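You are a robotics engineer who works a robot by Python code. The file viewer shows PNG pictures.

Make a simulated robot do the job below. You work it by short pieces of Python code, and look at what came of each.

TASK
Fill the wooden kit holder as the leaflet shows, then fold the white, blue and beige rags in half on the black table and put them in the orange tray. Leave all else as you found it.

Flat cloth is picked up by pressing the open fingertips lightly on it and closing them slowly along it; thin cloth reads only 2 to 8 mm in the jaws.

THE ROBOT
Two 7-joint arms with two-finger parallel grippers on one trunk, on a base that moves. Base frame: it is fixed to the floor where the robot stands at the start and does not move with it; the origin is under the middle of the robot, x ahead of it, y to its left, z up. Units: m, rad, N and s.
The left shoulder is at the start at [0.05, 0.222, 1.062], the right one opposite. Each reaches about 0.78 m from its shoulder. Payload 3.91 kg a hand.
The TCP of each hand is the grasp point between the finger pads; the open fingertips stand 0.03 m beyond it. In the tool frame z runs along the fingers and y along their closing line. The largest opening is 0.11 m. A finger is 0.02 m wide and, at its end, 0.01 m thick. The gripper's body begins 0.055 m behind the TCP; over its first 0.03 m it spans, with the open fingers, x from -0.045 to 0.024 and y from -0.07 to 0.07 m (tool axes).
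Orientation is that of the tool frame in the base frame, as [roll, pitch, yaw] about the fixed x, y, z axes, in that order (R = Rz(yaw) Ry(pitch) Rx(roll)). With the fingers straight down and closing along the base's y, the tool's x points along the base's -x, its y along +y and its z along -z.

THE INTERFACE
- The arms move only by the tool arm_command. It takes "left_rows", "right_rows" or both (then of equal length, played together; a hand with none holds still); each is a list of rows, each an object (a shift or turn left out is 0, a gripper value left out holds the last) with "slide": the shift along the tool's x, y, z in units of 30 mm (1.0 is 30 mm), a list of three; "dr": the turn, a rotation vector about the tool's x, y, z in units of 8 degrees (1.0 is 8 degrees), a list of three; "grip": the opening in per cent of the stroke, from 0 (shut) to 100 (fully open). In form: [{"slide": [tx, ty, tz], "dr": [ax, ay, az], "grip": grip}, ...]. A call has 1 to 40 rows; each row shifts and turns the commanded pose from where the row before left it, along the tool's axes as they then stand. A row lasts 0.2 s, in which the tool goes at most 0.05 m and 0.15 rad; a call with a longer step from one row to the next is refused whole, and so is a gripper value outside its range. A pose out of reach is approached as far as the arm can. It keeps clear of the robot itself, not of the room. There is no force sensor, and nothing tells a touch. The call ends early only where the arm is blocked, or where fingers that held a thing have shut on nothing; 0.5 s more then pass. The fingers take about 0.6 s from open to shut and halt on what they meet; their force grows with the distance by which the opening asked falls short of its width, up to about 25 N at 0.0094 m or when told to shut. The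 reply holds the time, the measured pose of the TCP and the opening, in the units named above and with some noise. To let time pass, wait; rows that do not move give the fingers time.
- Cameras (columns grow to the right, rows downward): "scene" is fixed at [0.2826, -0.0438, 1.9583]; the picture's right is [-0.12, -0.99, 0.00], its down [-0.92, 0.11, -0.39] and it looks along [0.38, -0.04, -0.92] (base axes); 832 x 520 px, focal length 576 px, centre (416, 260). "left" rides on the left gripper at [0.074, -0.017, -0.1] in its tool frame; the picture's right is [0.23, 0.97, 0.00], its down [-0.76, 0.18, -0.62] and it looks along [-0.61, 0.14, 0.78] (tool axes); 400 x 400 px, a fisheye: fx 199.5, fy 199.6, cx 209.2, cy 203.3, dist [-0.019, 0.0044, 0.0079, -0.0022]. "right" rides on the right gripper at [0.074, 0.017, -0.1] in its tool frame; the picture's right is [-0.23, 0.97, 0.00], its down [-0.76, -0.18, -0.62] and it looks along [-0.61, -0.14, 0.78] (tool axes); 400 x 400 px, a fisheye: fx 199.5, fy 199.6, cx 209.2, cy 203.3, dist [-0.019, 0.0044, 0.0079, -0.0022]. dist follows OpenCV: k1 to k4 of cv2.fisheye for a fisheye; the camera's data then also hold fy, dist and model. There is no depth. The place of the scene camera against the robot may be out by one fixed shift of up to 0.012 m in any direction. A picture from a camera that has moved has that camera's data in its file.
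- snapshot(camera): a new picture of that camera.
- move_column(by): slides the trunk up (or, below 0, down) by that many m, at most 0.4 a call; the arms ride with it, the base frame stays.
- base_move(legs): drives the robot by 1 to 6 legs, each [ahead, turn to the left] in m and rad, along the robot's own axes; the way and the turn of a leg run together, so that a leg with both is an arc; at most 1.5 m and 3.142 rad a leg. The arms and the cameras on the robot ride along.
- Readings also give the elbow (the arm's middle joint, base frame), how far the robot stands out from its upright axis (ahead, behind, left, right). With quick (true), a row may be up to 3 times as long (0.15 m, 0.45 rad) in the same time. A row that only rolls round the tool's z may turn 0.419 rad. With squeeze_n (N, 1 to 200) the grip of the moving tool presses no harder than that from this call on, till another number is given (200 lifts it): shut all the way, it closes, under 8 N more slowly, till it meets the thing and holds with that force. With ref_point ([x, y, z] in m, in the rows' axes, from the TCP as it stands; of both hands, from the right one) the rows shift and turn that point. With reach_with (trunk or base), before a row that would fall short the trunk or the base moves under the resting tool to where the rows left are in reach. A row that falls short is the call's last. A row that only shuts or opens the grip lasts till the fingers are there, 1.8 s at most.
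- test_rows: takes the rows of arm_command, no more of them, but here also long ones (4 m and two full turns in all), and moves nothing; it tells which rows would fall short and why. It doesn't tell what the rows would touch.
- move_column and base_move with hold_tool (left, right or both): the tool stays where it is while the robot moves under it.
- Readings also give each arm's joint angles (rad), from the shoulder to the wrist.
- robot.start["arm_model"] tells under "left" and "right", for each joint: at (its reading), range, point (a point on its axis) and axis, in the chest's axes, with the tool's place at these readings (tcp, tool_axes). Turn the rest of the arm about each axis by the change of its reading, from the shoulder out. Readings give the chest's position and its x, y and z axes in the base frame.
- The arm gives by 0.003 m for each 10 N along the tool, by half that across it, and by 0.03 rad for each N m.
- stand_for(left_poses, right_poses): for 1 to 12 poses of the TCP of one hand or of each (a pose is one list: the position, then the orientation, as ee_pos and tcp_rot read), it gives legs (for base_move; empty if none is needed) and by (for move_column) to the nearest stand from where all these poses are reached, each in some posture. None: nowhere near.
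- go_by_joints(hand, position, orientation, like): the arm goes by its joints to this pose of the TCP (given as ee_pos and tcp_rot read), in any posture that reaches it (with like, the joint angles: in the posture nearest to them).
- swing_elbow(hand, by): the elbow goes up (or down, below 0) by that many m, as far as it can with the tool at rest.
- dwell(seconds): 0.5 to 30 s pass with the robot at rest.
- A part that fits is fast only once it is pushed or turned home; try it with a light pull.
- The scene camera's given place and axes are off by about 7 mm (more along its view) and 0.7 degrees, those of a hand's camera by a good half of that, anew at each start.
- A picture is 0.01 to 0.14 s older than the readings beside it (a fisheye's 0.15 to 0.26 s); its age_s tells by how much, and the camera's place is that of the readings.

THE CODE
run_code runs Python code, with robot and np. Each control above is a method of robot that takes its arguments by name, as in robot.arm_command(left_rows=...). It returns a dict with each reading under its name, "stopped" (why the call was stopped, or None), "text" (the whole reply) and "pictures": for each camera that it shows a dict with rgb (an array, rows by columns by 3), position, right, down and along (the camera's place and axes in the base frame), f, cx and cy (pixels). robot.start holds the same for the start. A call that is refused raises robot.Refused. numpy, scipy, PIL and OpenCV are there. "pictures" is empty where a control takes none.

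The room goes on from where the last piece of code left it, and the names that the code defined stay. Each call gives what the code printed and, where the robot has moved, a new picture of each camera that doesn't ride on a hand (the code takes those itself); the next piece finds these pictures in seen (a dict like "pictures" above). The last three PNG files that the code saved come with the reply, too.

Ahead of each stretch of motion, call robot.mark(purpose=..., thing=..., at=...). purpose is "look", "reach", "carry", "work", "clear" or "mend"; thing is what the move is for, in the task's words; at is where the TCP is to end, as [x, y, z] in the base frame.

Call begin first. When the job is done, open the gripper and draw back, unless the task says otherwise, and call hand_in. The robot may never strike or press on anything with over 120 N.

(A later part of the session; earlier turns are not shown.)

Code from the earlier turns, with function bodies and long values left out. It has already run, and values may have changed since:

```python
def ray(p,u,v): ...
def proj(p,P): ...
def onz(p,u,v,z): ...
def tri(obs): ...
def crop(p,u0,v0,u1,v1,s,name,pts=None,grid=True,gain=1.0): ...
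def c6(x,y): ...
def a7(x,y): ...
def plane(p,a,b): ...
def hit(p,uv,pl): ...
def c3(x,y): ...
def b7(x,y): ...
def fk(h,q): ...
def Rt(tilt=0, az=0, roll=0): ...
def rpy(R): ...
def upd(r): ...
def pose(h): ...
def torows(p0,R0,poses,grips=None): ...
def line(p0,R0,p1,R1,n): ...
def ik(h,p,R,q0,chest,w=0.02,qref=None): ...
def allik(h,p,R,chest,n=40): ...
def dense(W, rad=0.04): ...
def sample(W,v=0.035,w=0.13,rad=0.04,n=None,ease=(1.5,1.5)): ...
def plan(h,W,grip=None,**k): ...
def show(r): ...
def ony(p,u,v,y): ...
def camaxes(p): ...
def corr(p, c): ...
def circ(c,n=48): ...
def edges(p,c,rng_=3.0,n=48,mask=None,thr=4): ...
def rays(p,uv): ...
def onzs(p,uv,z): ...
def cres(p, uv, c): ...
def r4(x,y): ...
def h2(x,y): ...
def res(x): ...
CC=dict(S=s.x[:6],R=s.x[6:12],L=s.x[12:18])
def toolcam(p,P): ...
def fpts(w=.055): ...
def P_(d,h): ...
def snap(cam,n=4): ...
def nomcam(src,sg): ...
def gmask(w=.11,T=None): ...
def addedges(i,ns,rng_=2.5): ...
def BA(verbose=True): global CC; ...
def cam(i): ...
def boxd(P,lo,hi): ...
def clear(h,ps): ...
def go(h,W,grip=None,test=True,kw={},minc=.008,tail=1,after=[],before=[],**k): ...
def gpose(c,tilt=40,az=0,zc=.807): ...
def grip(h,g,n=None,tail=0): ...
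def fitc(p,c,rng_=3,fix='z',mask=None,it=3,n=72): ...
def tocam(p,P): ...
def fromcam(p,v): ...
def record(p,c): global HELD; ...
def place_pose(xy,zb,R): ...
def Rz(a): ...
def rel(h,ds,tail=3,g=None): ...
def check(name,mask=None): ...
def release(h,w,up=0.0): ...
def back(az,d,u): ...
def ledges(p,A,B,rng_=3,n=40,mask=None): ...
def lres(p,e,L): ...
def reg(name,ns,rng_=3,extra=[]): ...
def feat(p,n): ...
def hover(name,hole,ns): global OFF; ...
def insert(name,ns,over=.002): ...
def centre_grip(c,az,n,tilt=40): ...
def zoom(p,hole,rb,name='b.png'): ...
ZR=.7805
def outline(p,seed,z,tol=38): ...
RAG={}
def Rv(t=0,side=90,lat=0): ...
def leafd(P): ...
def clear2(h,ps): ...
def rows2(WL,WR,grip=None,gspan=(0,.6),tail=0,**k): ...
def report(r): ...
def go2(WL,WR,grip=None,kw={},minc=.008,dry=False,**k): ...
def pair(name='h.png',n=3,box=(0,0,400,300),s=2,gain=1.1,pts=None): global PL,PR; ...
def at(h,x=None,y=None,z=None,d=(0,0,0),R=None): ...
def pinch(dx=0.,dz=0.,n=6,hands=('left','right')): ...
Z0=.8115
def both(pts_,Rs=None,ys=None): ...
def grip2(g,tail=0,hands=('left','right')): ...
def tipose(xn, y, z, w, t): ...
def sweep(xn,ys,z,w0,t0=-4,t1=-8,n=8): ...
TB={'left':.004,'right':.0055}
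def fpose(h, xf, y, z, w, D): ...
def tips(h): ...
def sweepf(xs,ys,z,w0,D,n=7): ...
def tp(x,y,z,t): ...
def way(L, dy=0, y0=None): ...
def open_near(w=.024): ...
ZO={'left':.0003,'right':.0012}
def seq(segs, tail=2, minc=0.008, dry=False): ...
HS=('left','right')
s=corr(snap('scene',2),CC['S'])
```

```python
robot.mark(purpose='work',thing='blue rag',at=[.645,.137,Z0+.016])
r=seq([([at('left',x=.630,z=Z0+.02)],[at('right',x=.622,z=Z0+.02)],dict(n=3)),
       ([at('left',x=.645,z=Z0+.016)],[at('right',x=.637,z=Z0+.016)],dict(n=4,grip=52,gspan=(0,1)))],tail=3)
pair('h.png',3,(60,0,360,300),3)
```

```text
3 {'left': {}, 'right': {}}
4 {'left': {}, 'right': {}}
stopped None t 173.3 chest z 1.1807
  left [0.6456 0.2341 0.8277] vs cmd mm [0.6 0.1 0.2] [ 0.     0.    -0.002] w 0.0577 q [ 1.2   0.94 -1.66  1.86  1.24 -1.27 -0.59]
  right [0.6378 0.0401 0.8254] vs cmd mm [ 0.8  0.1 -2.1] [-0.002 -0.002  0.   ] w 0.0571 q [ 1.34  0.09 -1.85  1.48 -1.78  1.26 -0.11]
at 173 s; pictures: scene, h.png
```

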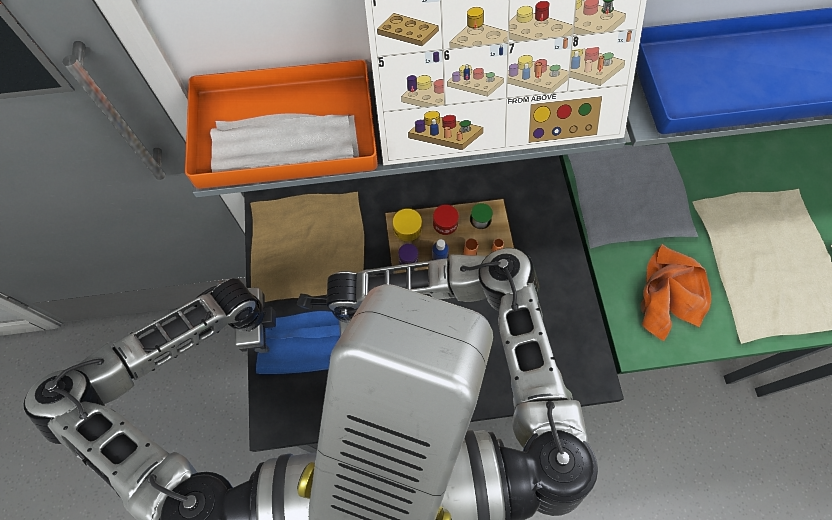

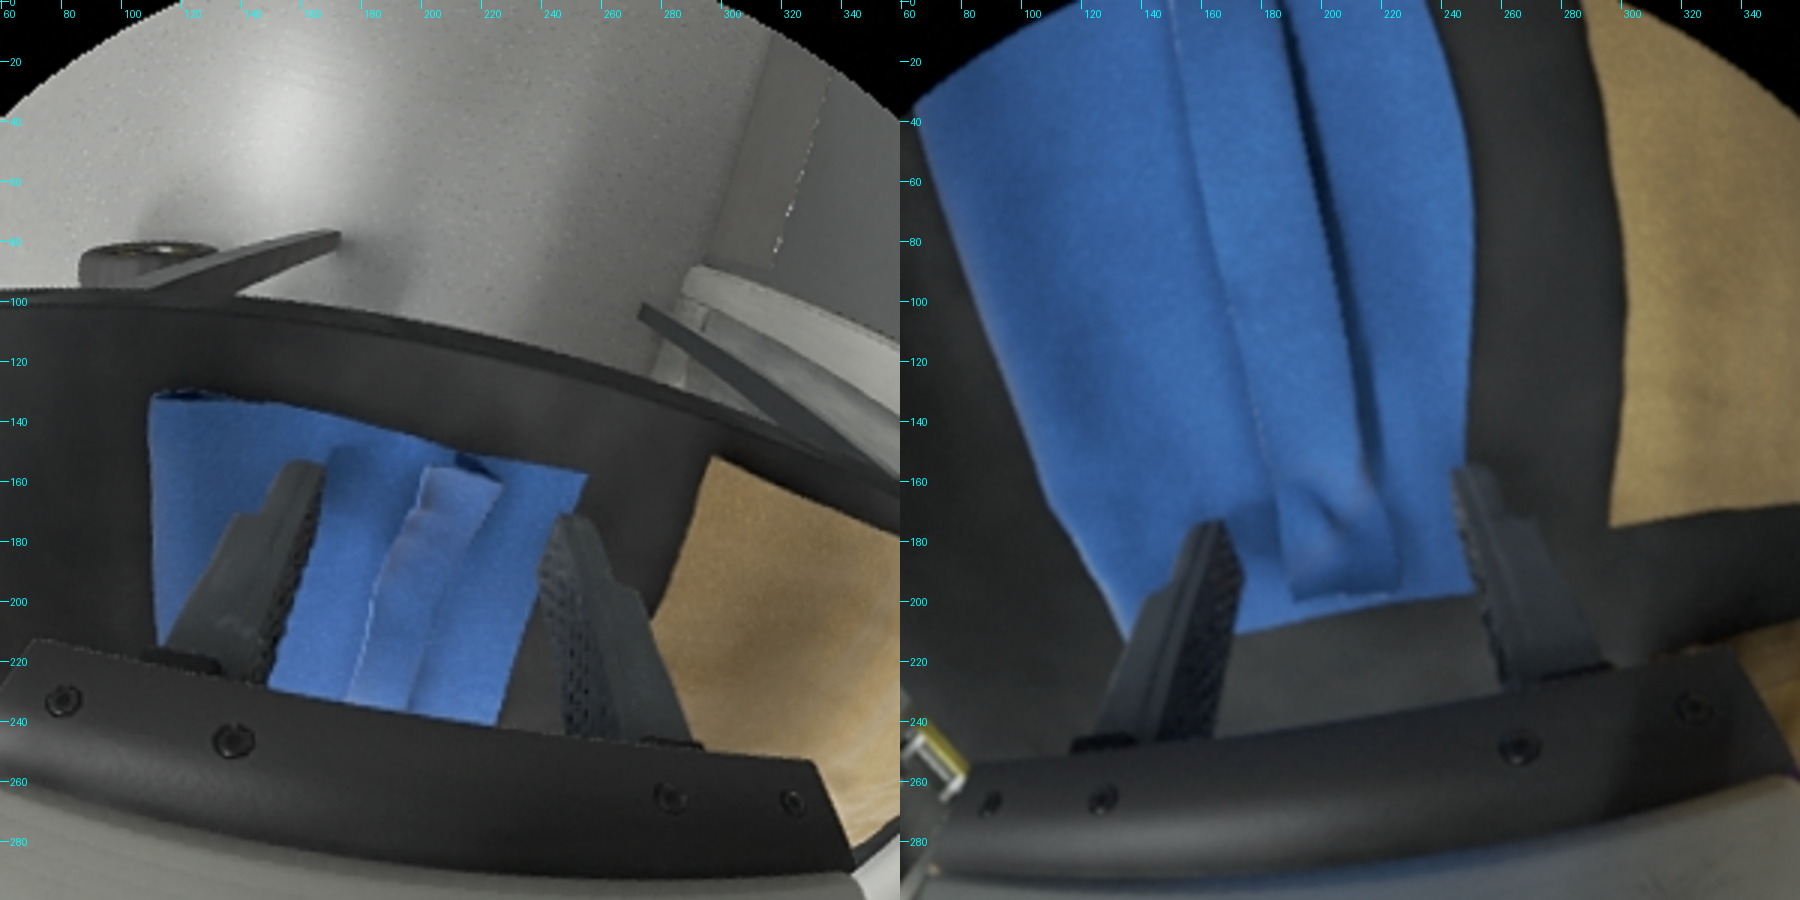

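```python
for z in (.785,.790):
  for uv in [(202,155),(190,182),(180,220),(226,162),(210,190),(198,220)]: print('L',z,uv,np.round(onz(PL,*uv,z),4))
  for uv in [(190,200),(185,165),(170,100),(226,196),(215,155),(203,90)]: print('R',z,uv,np.round(onz(PR,*uv,z),4))
print(onz(PL,110,131,.783),onz(PL,255,158,ZR),onz(PR,135,213,.783),onz(PR,251,197,ZR))
print(tips('left'),tips('right'))
```

```text
L 0.785 (202, 155) [0.6397 0.2425 0.785 ]
L 0.785 (190, 182) [0.635  0.2159 0.785 ]
L 0.785 (180, 220) [0.6326 0.1704 0.785 ]
L 0.785 (226, 162) [0.6595 0.2409 0.785 ]
L 0.785 (210, 190) [0.6533 0.2117 0.785 ]
L 0.785 (198, 220) [0.6499 0.1746 0.785 ]
R 0.785 (190, 200) [0.6165 0.0118 0.785 ]
R 0.785 (185, 165) [0.6223 0.0463 0.785 ]
R 0.785 (170, 100) [0.6263 0.0989 0.785 ]
R 0.785 (226, 196) [0.6484 0.009  0.785 ]
R 0.785 (215, 155) [0.6471 0.0493 0.785 ]
R 0.785 (203, 90) [0.6499 0.0999 0.785 ]
L 0.79 (202, 155) [0.6394 0.2448 0.79  ]
L 0.79 (190, 182) [0.6349 0.2191 0.79  ]
L 0.79 (180, 220) [0.6326 0.1752 0.79  ]
L 0.79 (226, 162) [0.6585 0.2432 0.79  ]
L 0.79 (210, 190) [0.6525 0.2151 0.79  ]
L 0.79 (198, 220) [0.6492 0.1792 0.79  ]
R 0.79 (190, 200) [0.6179 0.0154 0.79  ]
R 0.79 (185, 165) [0.6235 0.0487 0.79  ]
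R 0.79 (170, 100) [0.6273 0.0994 0.79  ]
R 0.79 (226, 196) [0.6487 0.0127 0.79  ]
R 0.79 (215, 155) [0.6475 0.0516 0.79  ]
R 0.79 (203, 90) [0.6502 0.1004 0.79  ]
[0.5623 0.2497 0.783 ] [0.6826 0.2484 0.7805] [0.5572 0.0075 0.783 ] [ 0.6705 -0.0006  0.7805]
[[0.6167, 0.2342, 0.7977], [0.6744, 0.234, 0.7977]] [[0.6093, 0.04, 0.7954], [0.6664, 0.04, 0.7954]]
at 173 s; pictures: none, as the robot has not moved
```

```python
robot.mark(purpose='work',thing='blue rag',at=[.69,.137,Z0+.005])
r=seq([([at('left',x=.648,z=Z0+.005)],[at('right',x=.638,z=Z0+.0055)],dict(n=3)),
       ([at('left',x=.694,z=Z0+.005)],[at('right',x=.687,z=Z0+.0055)],dict(n=9,grip=27,gspan=(0,1))),
       ([at('left',x=.696,z=Z0+.02),at('left',x=.66,z=Z0+.05)],[at('right',x=.689,z=Z0+.02),at('right',x=.655,z=Z0+.05)],dict(n=5,grip=35.5,gspan=(.3,1)))],tail=3)
pair('h.png',3,(60,0,360,300),3)
```

```text
3 {'left': {}, 'right': {}}
9 {'left': {}, 'right': {}}
5 {'left': {}, 'right': {}}
stopped None t 177.4 chest z 1.1809
  left [0.6601 0.2342 0.8619] vs cmd mm [0.1 0.2 0.4] [ 0.005 -0.004 -0.004] w 0.0391 q [ 1.28  0.93 -1.64  1.86  1.31 -1.34 -0.62]
  right [0.6554 0.0394 0.8596] vs cmd mm [ 0.4 -0.6 -1.9] [-0.003 -0.007 -0.007] w 0.0389 q [ 1.4   0.1  -1.8   1.48 -1.72  1.31 -0.14]
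at 177 s; pictures: scene, h.png
```

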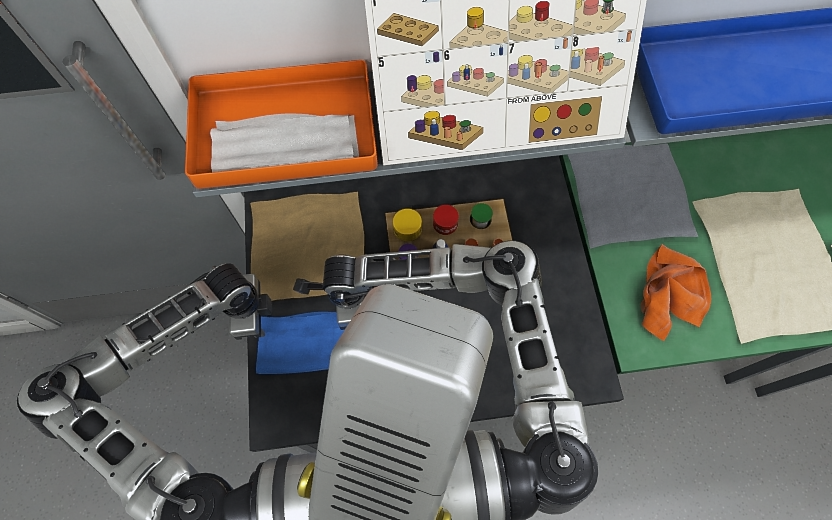

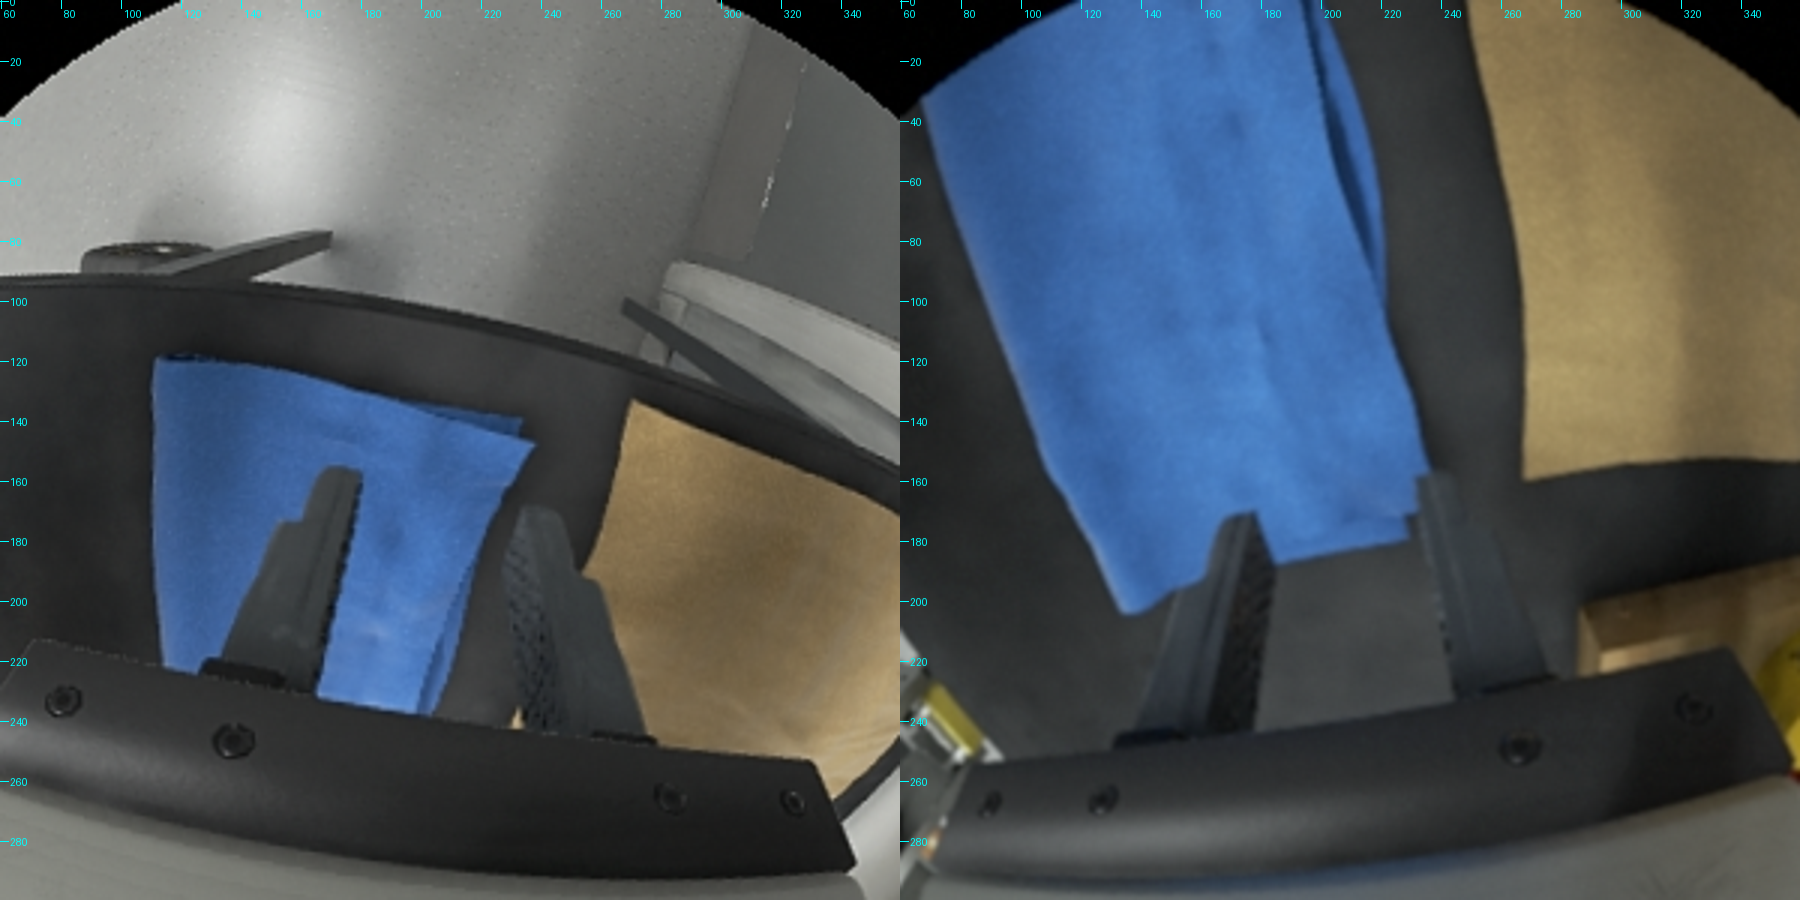

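```python
for uv in [(111,119),(110,150),(111,190),(114,220),(238,147),(233,139)]: print('L',uv,np.round(onz(PL,*uv,.784),4))
for uv in [(134,204),(120,177),(108,155),(85,90),(229,179),(236,158)]: print('R',uv,np.round(onz(PR,*uv,.784),4))
print(TB,ZO)
for h in HS: print(fpose(h,.59,.2,.7813,.039,.0022), fpose(h,.59,.2,.7804,.039,.0013))
```

```text
L (111, 119) [0.5624 0.2497 0.784 ]
L (110, 150) [0.5616 0.216  0.784 ]
L (111, 190) [0.5603 0.1643 0.784 ]
L (114, 220) [0.5598 0.115  0.784 ]
L (238, 147) [0.6885 0.2431 0.784 ]
L (233, 139) [0.6816 0.2498 0.784 ]
R (134, 204) [ 0.5569 -0.0038  0.784 ]
R (120, 177) [0.5575 0.0347 0.784 ]
R (108, 155) [0.5563 0.0631 0.784 ]
R (85, 90) [0.5616 0.1356 0.784 ]
R (229, 179) [0.6706 0.0024 0.784 ]
R (236, 158) [0.6816 0.0246 0.784 ]
{'left': 0.004, 'right': 0.0055} {'left': 0.0003, 'right': 0.0012}
(array([0.5692, 0.2   , 0.8107]), array([[ 0.    ,  0.999 ,  0.0449],
       [ 1.    , -0.    ,  0.    ],
       [ 0.    ,  0.0449, -0.999 ]])) (array([0.5698, 0.2   , 0.8102]), array([[ 0.    ,  0.9997,  0.0249],
       [ 1.    , -0.    ,  0.    ],
       [ 0.    ,  0.0249, -0.9997]]))
(array([0.5692, 0.2   , 0.8116]), array([[ 0.    ,  0.9991,  0.0434],
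       [ 1.    , -0.    ,  0.    ],
       [ 0.    ,  0.0434, -0.9991]])) (array([0.5698, 0.2   , 0.8111]), array([[ 0.    ,  0.9997,  0.0234],
       [ 1.    , -0.    ,  0.    ],
       [ 0.    ,  0.0234, -0.9997]]))
at 177 s; pictures: none, as the robot has not moved
```

```python
ZO={'left':.0006,'right':.0013}
xs=(.5907,.5862);ys=(.222,.028)
G=[fpose(h,x,y,.7813,.039,.0022) for h,x,y in zip(HS,xs,ys)]
robot.mark(purpose='reach',thing='blue rag',at=[.57,.125,.811])
W=[[(g[0]+[.01,0,.035],g[1]),(g[0]+[0,0,.012],g[1])] for g in G]
r=seq([(W[0],W[1],dict(n=7,grip=.039/.0011)),([G[0]],[G[1]],dict(n=4))],tail=3)
print(tips('left'),tips('right'))
pair('h.png',3,(110,80,310,280),4)
```

```text
7 {'left': {}, 'right': {}}
4 {'left': {}, 'right': {}}
stopped None t 180.3 chest z 1.1811
  left [0.57   0.2222 0.8116] vs cmd mm [0.1 0.2 0.6] [ 0.002 -0.006 -0.004] w 0.0391 q [ 1.1   1.03 -1.73  2.14  1.   -1.23 -0.35]
  right [0.5654 0.0277 0.8114] vs cmd mm [-0.  -0.3 -0.3] [ 0.002 -0.002 -0.007] w 0.0389 q [ 1.33  0.13 -1.95  1.77 -1.96  1.24  0.2 ]
[[0.552, 0.2223, 0.7806], [0.591, 0.2222, 0.7826]] [[0.5473, 0.0279, 0.7805], [0.5862, 0.0276, 0.7823]]
at 180 s; pictures: scene, h.png
```

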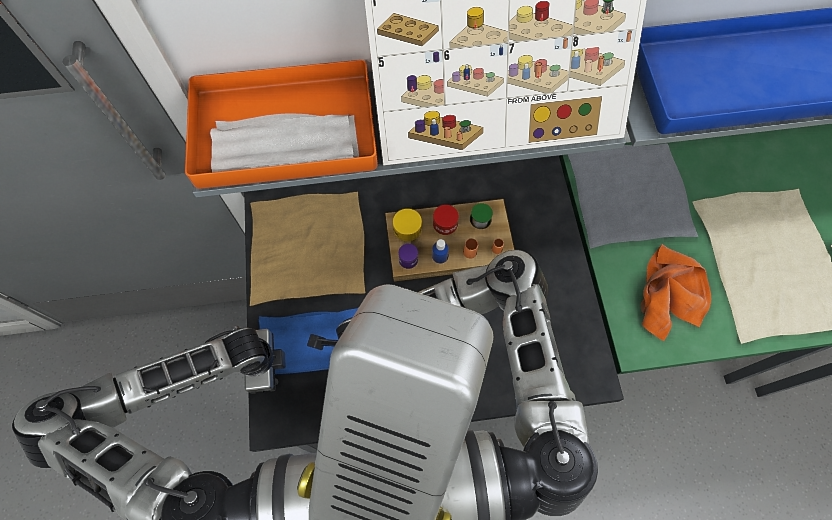

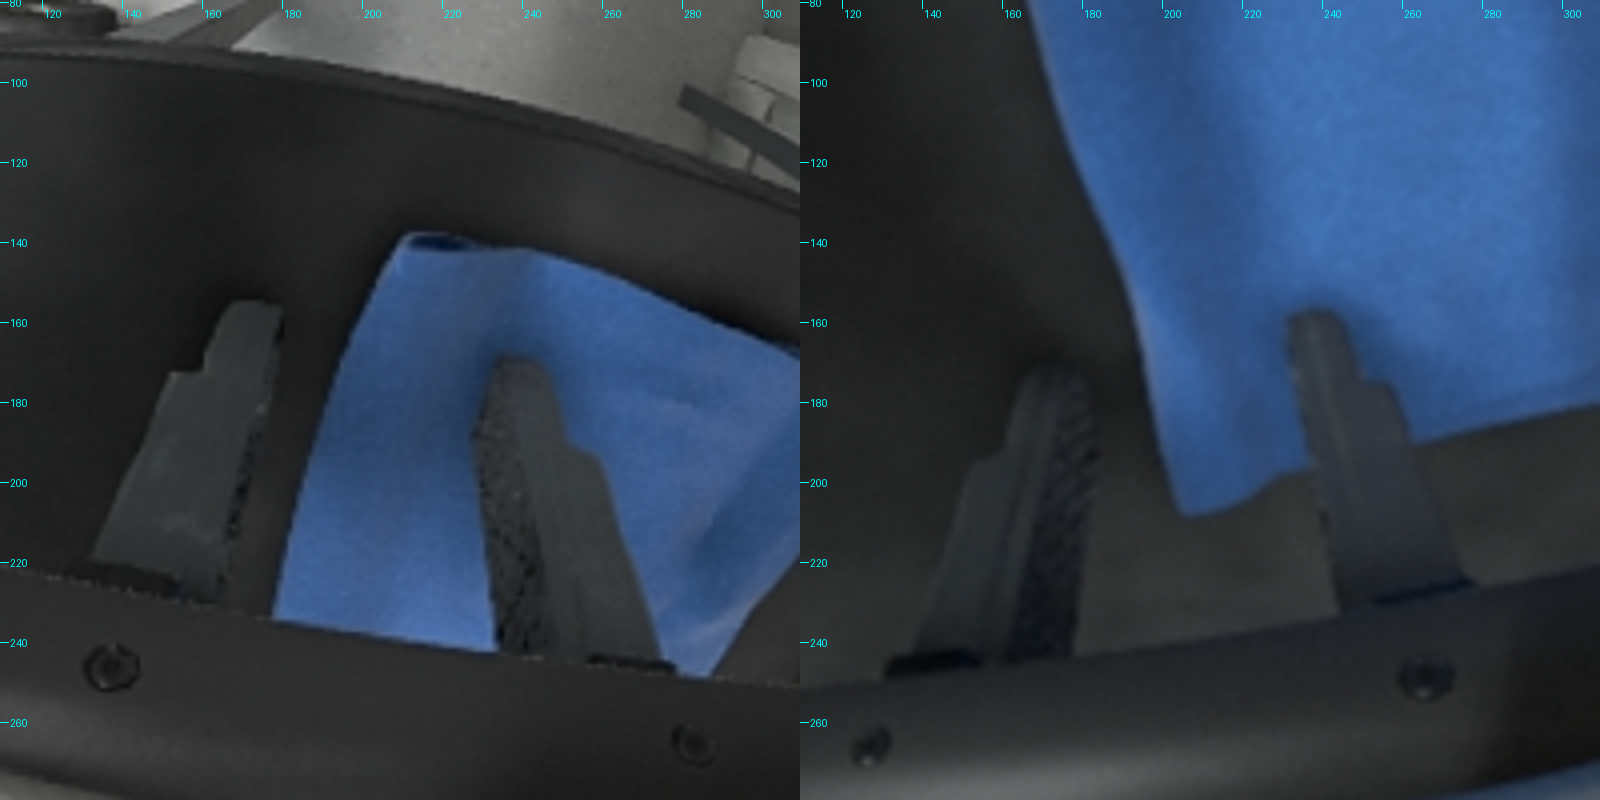

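```python
r=sweepf(xs,ys,.7804,.039,.0013)
pair('h.png',3,(110,80,310,280),4)
```

```text
stopped None t 182.8 chest z 1.1811
  left [0.5843 0.2213 0.8121] vs cmd mm [-1.5 -0.7  1.4] [-0.    -0.002 -0.007] w 0.0084 q [ 1.11  1.01 -1.72  2.1   1.01 -1.23 -0.38]
  right [0.5795 0.0297 0.8123] vs cmd mm [-1.8  1.7  0.8] [0.005 0.001 0.003] w 0.0029 q [ 1.34  0.12 -1.94  1.74 -1.95  1.23  0.16]
[[0.5821, 0.2213, 0.7819], [0.5905, 0.2213, 0.7824]] [[0.5799, 0.0299, 0.7823], [0.5828, 0.0299, 0.7824]]
at 183 s; pictures: scene, h.png
```

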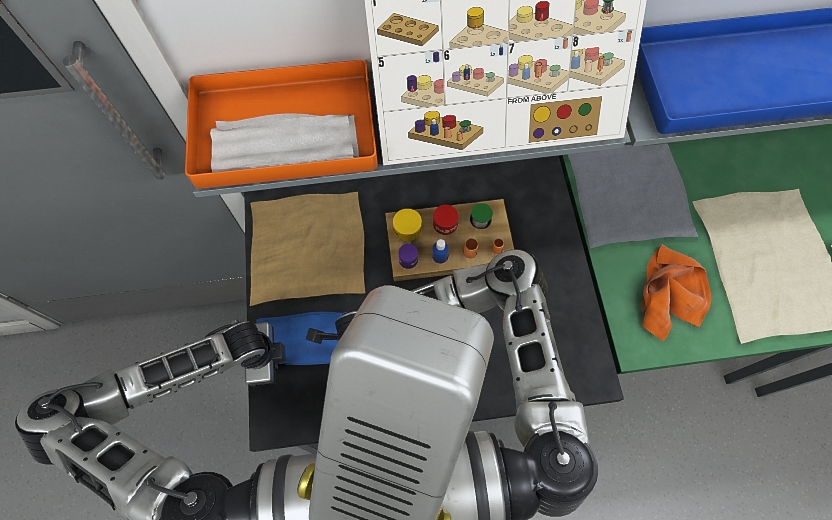

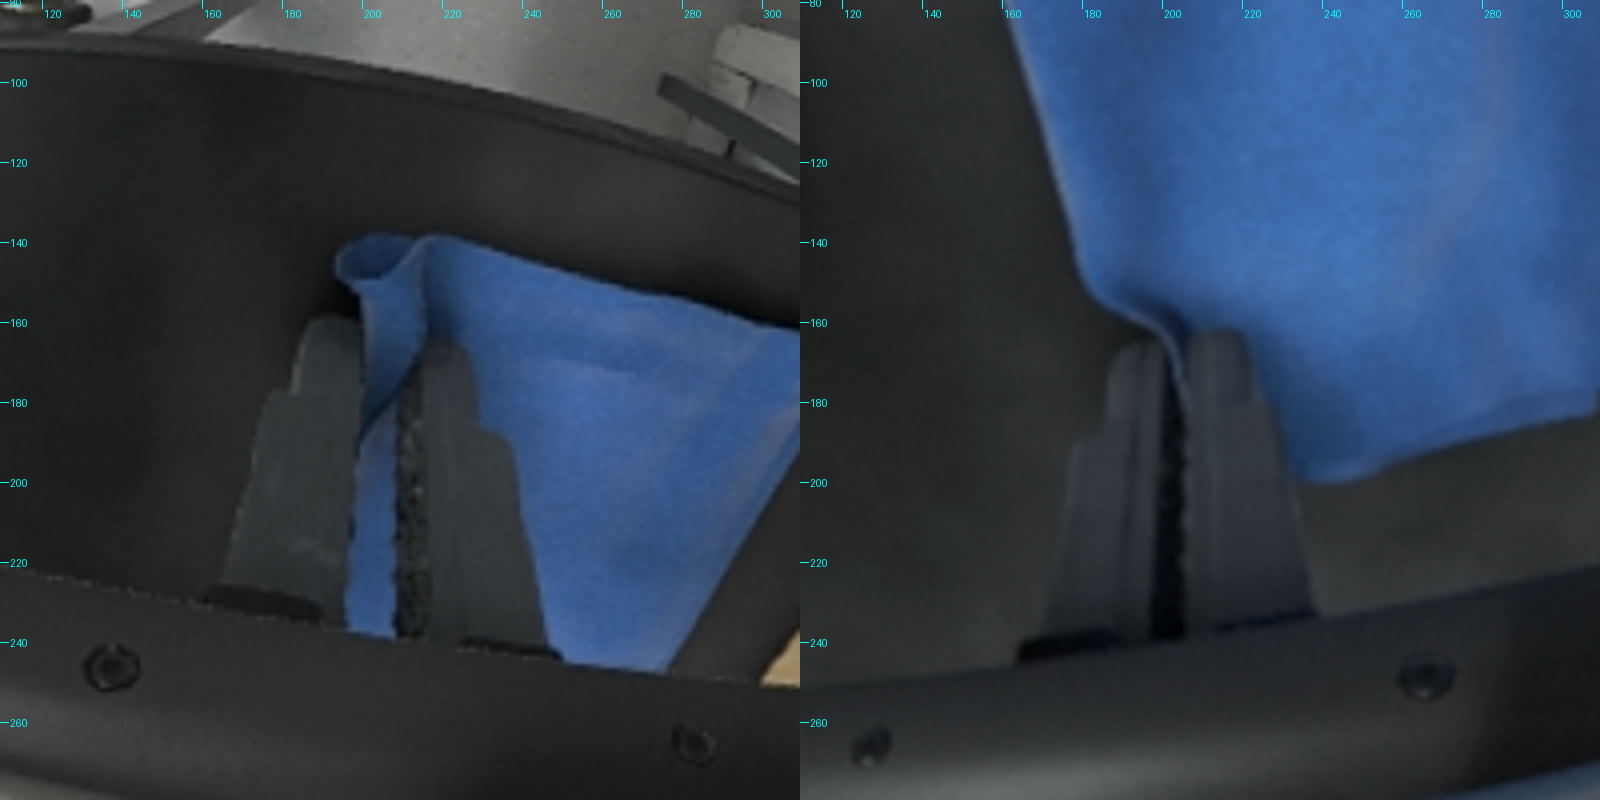

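```python
robot.mark(purpose='carry',thing='blue rag',at=[.84,.114,1.17])
Y0=(.222,.028)
W=way([(.592,0,.83,2),(.60,-.003,.885,5),(.60,-.006,.94,8)],y0=Y0)
r=go2(*W,v=.022,tail=3)
pair('h.png',3,(60,0,360,300),3)
```

```text
rows 12 {'left': {}, 'right': {}}
stopped None t 185.3 chest z 1.1805
  left [0.5958 0.2152 0.9703] vs cmd mm [-0.  -0.8  0.6] [ 0.005  0.002 -0.007] w 0.0075 q [ 1.43  1.09 -1.5   2.32  1.35 -1.53 -0.36]
  right [0.5951 0.0221 0.9678] vs cmd mm [-0.7  0.1 -1.9] [-0.004 -0.002 -0.006] w 0.0026 q [ 1.62  0.2  -1.7   1.94 -1.7   1.47  0.18]
at 186 s; pictures: scene, h.png
```

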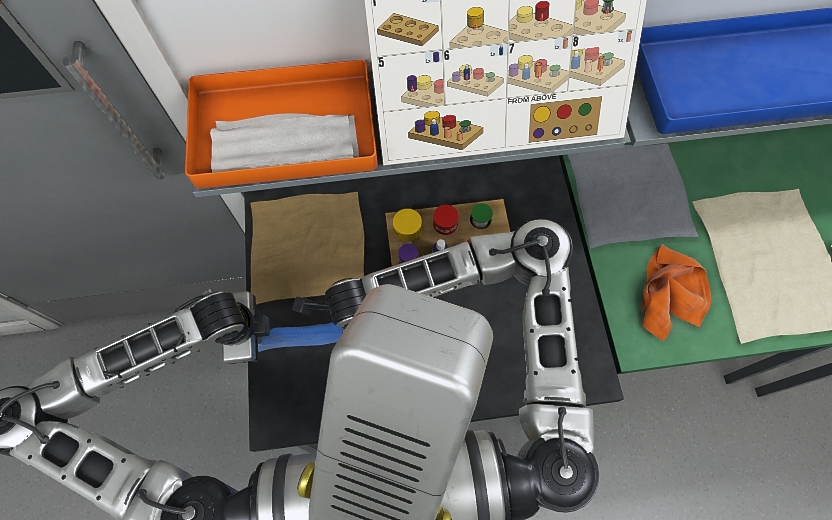

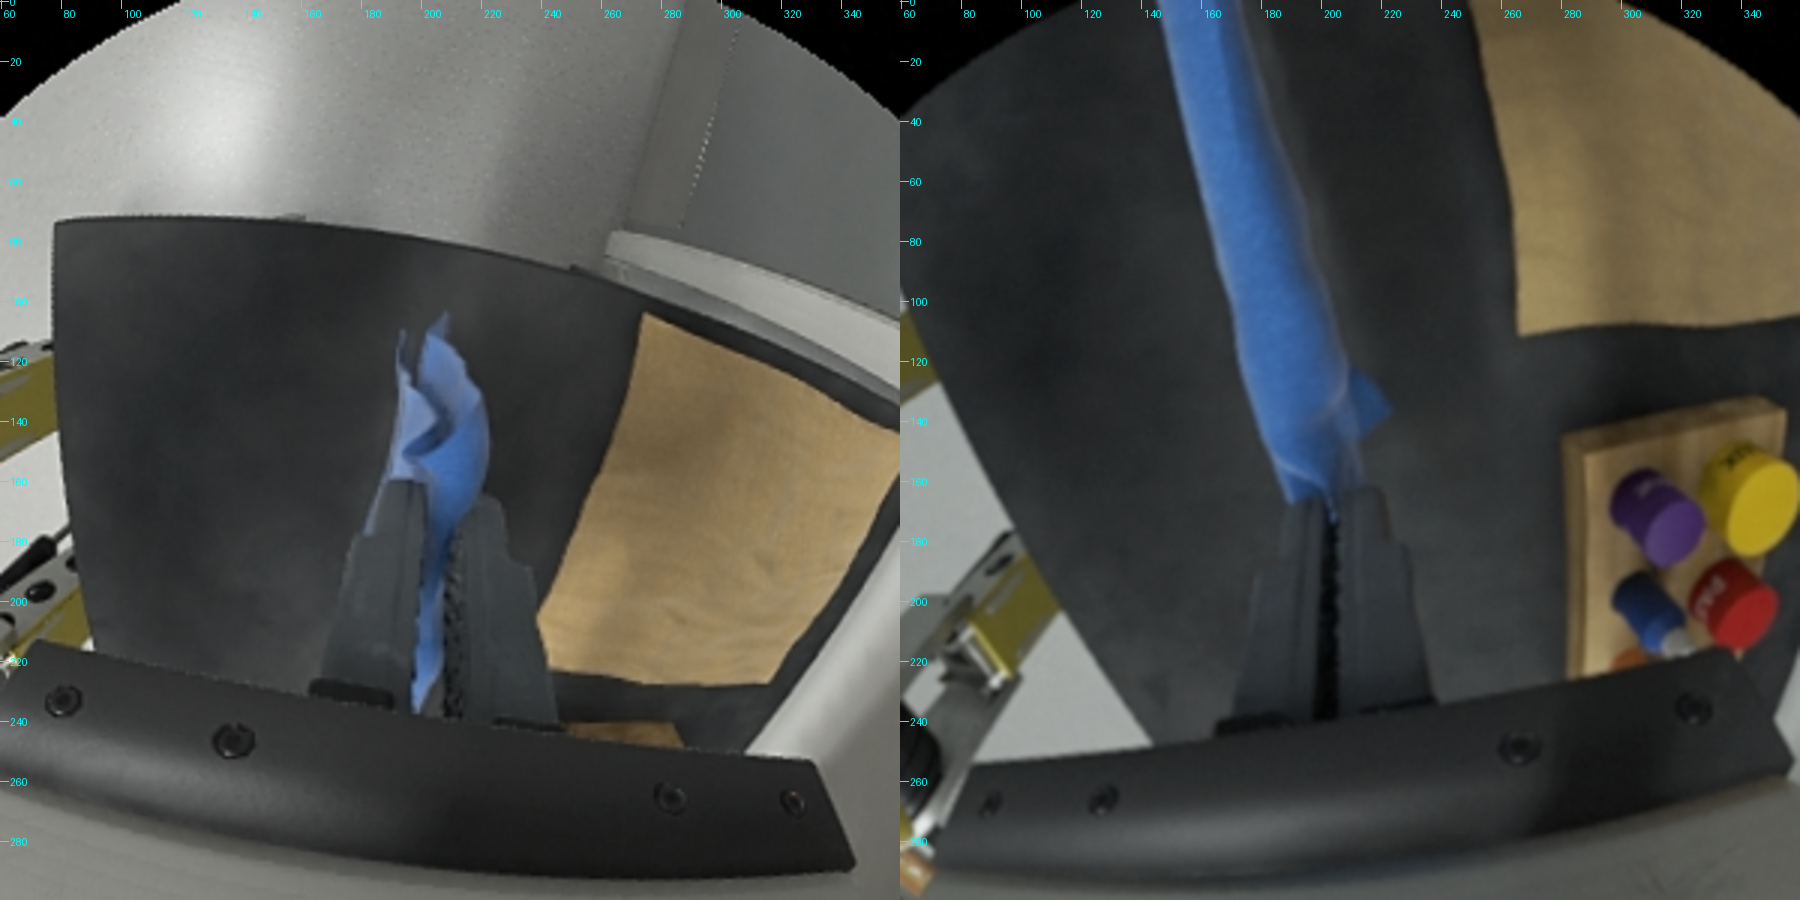

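```python
dy=-.0115
W=way([(.66,dy,1.14,25),(.75,dy,1.315,45),(.86,dy,1.315,54),(.948,dy,1.272,58)],y0=Y0)
r=go2(*W,v=.036,tail=4)
pair('h.png',3,(0,0,400,300),2)
s=corr(snap('scene',2),CC['S']);crop(s,170,20,400,220,5,'s.png')
```

```text
rows 22 {'left': {}, 'right': {}}
stopped None t 190.3 chest z 1.1811
  left [0.9214 0.2075 1.2889] vs cmd mm [-1.2 -3.   1. ] [ 0.002  0.002 -0.004] w 0.0029 q [ 1.86  0.54 -1.32  1.2   1.05 -1.22 -0.9 ]
  right [0.9201 0.0163 1.2872] vs cmd mm [-2.5 -0.2 -0.7] [-0.    -0.007 -0.005] w 0.0026 q [ 2.   -0.06 -1.59  0.78 -2.02  1.18 -0.63]
at 191 s; pictures: scene, h.png, s.png
```

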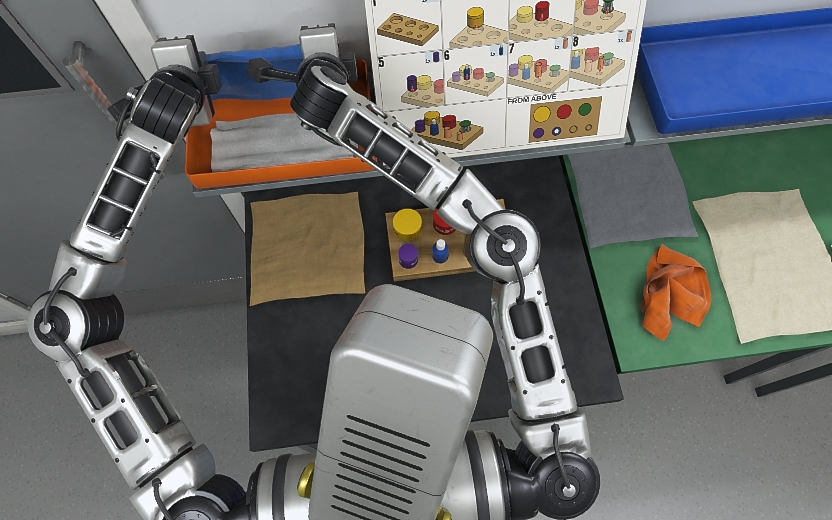

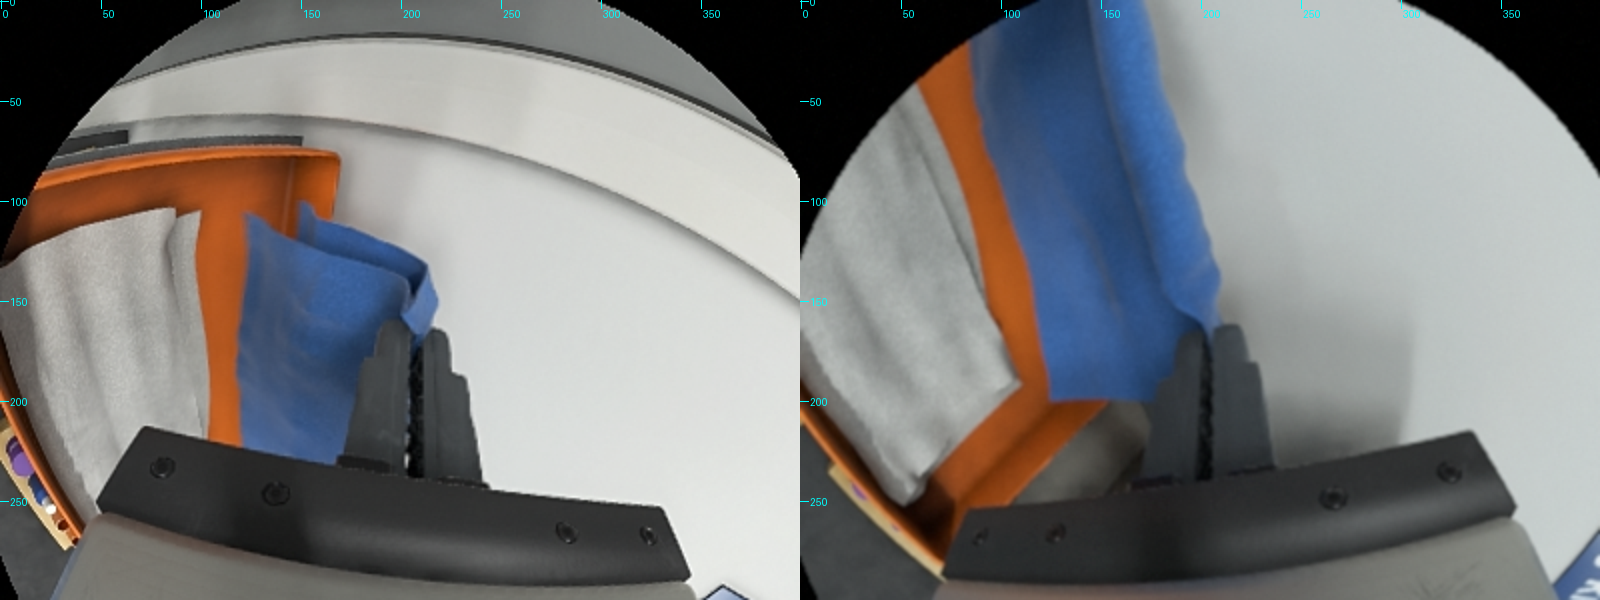

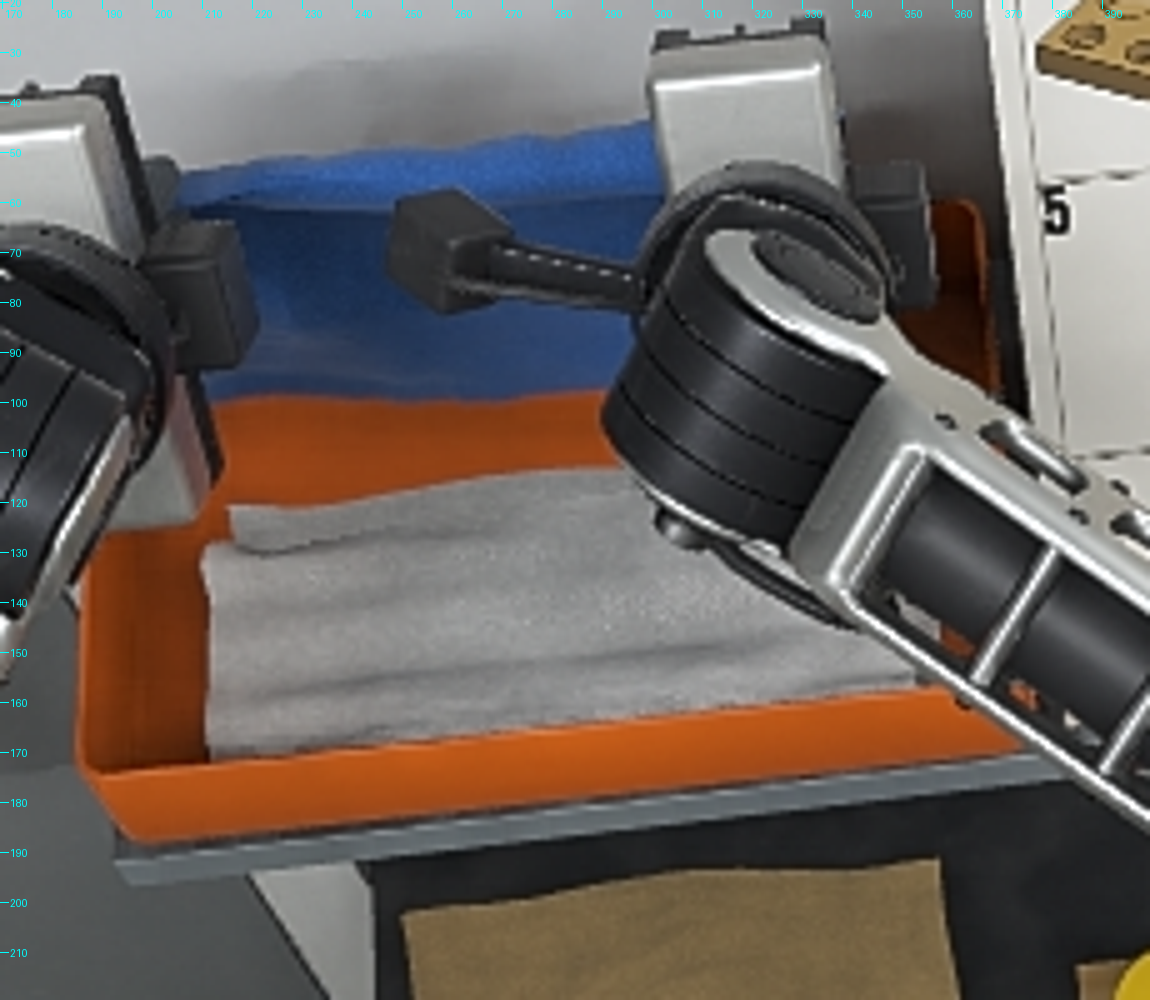

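```python
def onx(p,u,v,x):
    a=onz(p,u,v,1.0);o=np.array(p['position']);d=a-o;return o+d*(x-o[0])/d[0]
for x in (.94,.95,.96,.97):
    print(x,'S',[np.round(onx(s,*q,x)[1:],3).tolist() for q in[(213,100),(250,99),(290,98)]],'L',[np.round(onx(PL,*q,x)[1:],3).tolist() for q in[(122,106),(120,160),(120,220),(150,101)]],'R',[np.round(onx(PR,*q,x)[1:],3).tolist() for q in[(86,40),(103,100),(125,200)]])
```

```text
0.94 S [[0.218, 1.177], [0.158, 1.171], [0.093, 1.163]] L [[0.237, 1.176], [0.179, 1.175], [0.086, 1.168], [0.249, 1.213]] R [[0.156, 1.19], [0.095, 1.184], [-0.034, 1.127]]
0.95 S [[0.222, 1.165], [0.162, 1.158], [0.095, 1.151]] L [[0.233, 1.162], [0.17, 1.161], [0.069, 1.153], [0.246, 1.203]] R [[0.163, 1.173], [0.096, 1.166], [-0.047, 1.103]]
0.96 S [[0.226, 1.153], [0.165, 1.146], [0.097, 1.139]] L [[0.229, 1.148], [0.161, 1.147], [0.051, 1.138], [0.243, 1.192]] R [[0.17, 1.155], [0.096, 1.148], [-0.06, 1.079]]
0.97 S [[0.23, 1.141], [0.168, 1.134], [0.099, 1.126]] L [[0.225, 1.134], [0.152, 1.133], [0.034, 1.124], [0.24, 1.182]] R [[0.177, 1.138], [0.097, 1.13], [-0.073, 1.055]]
at 191 s; pictures: none, as the robot has not moved
```

```python
def ony(p,u,v,y):
    a=onz(p,u,v,1.0);o=np.array(p['position']);d=a-o;return o+d*(y-o[1])/d[1]
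crop(PL,100,80,260,200,7,'a.png')
for y in (.232,.24):
  for nm,L in (('far',[(207,152),(213,130),(190,118),(160,111),(150,101)]),('near',[(203,150),(203,140),(170,128),(137,113),(122,106)])):
    P=np.array([ony(PL,*q,y) for q in L]);print(y,nm,np.round(P[:,[0,2]],3).tolist(),np.linalg.norm(np.diff(P,axis=0),axis=1).sum())
print(tips('left'))
```

```text
0.232 far [[0.93, 1.279], [0.973, 1.257], [0.982, 1.225], [0.973, 1.195], [0.998, 1.152]] 0.16293850904412305
0.232 near [[0.93, 1.275], [0.945, 1.266], [0.942, 1.237], [0.948, 1.19], [0.953, 1.157]] 0.12703492542464886
0.24 far [[0.913, 1.287], [0.95, 1.269], [0.957, 1.243], [0.949, 1.217], [0.97, 1.181]] 0.13600979240013217
0.24 near [[0.913, 1.285], [0.926, 1.276], [0.923, 1.252], [0.928, 1.213], [0.933, 1.186]] 0.10603996523556003
[[0.946, 0.2074, 1.2717], [0.9476, 0.2074, 1.2742]]
at 191 s; pictures: a.png
```

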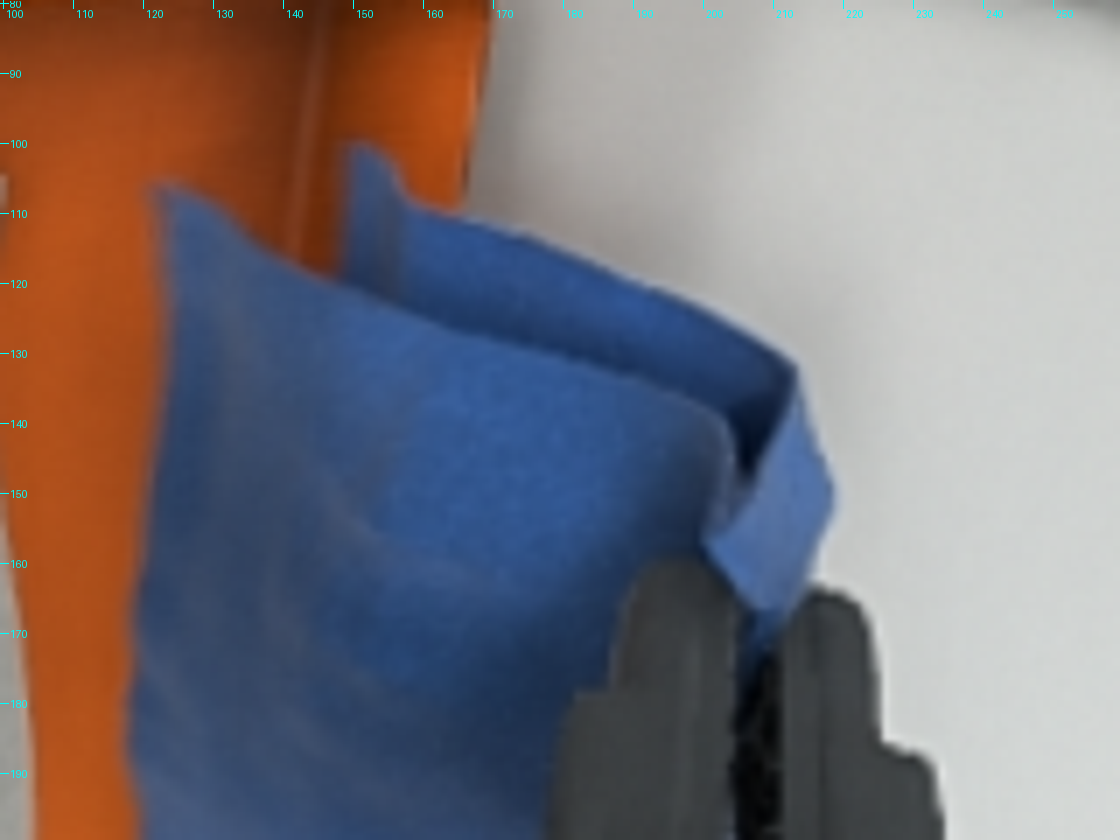

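```python
W=way([(.959,dy,1.257,60),(.950,dy,1.229,56),(.933,dy,1.202,50),(.880,dy,1.150,31)],y0=Y0)
r=go2(*W,v=.012,w=.06,minc=.004,tail=3)
pair('h.png',3,(60,40,360,300),3)
s=corr(snap('scene',2),CC['S']);crop(s,170,20,400,220,5,'s.png')
```

```text
rows 17 {'left': {'body-tray': 0.034, 'fing-tray': 0.035, 'fing-shelf': 0.021}, 'right': {'body-leaf': 0.023, 'body-tray': 0.034, 'fing-shelf': 0.021, 'fing-tray': 0.035}}
stopped None t 194.7 chest z 1.181
  left [0.864  0.2077 1.1765] vs cmd mm [-0.5 -2.8  0.8] [ 0.004  0.001 -0.005] w 0.0029 q [ 1.77  0.59 -1.36  1.28  1.3  -1.51 -0.91]
  right [0.8628 0.0157 1.1748] vs cmd mm [-1.7 -0.8 -0.9] [-0.002 -0.006  0.   ] w 0.0026 q [ 1.88 -0.01 -1.54  0.9  -1.78  1.45 -0.65]
at 195 s; pictures: scene, h.png, s.png
```

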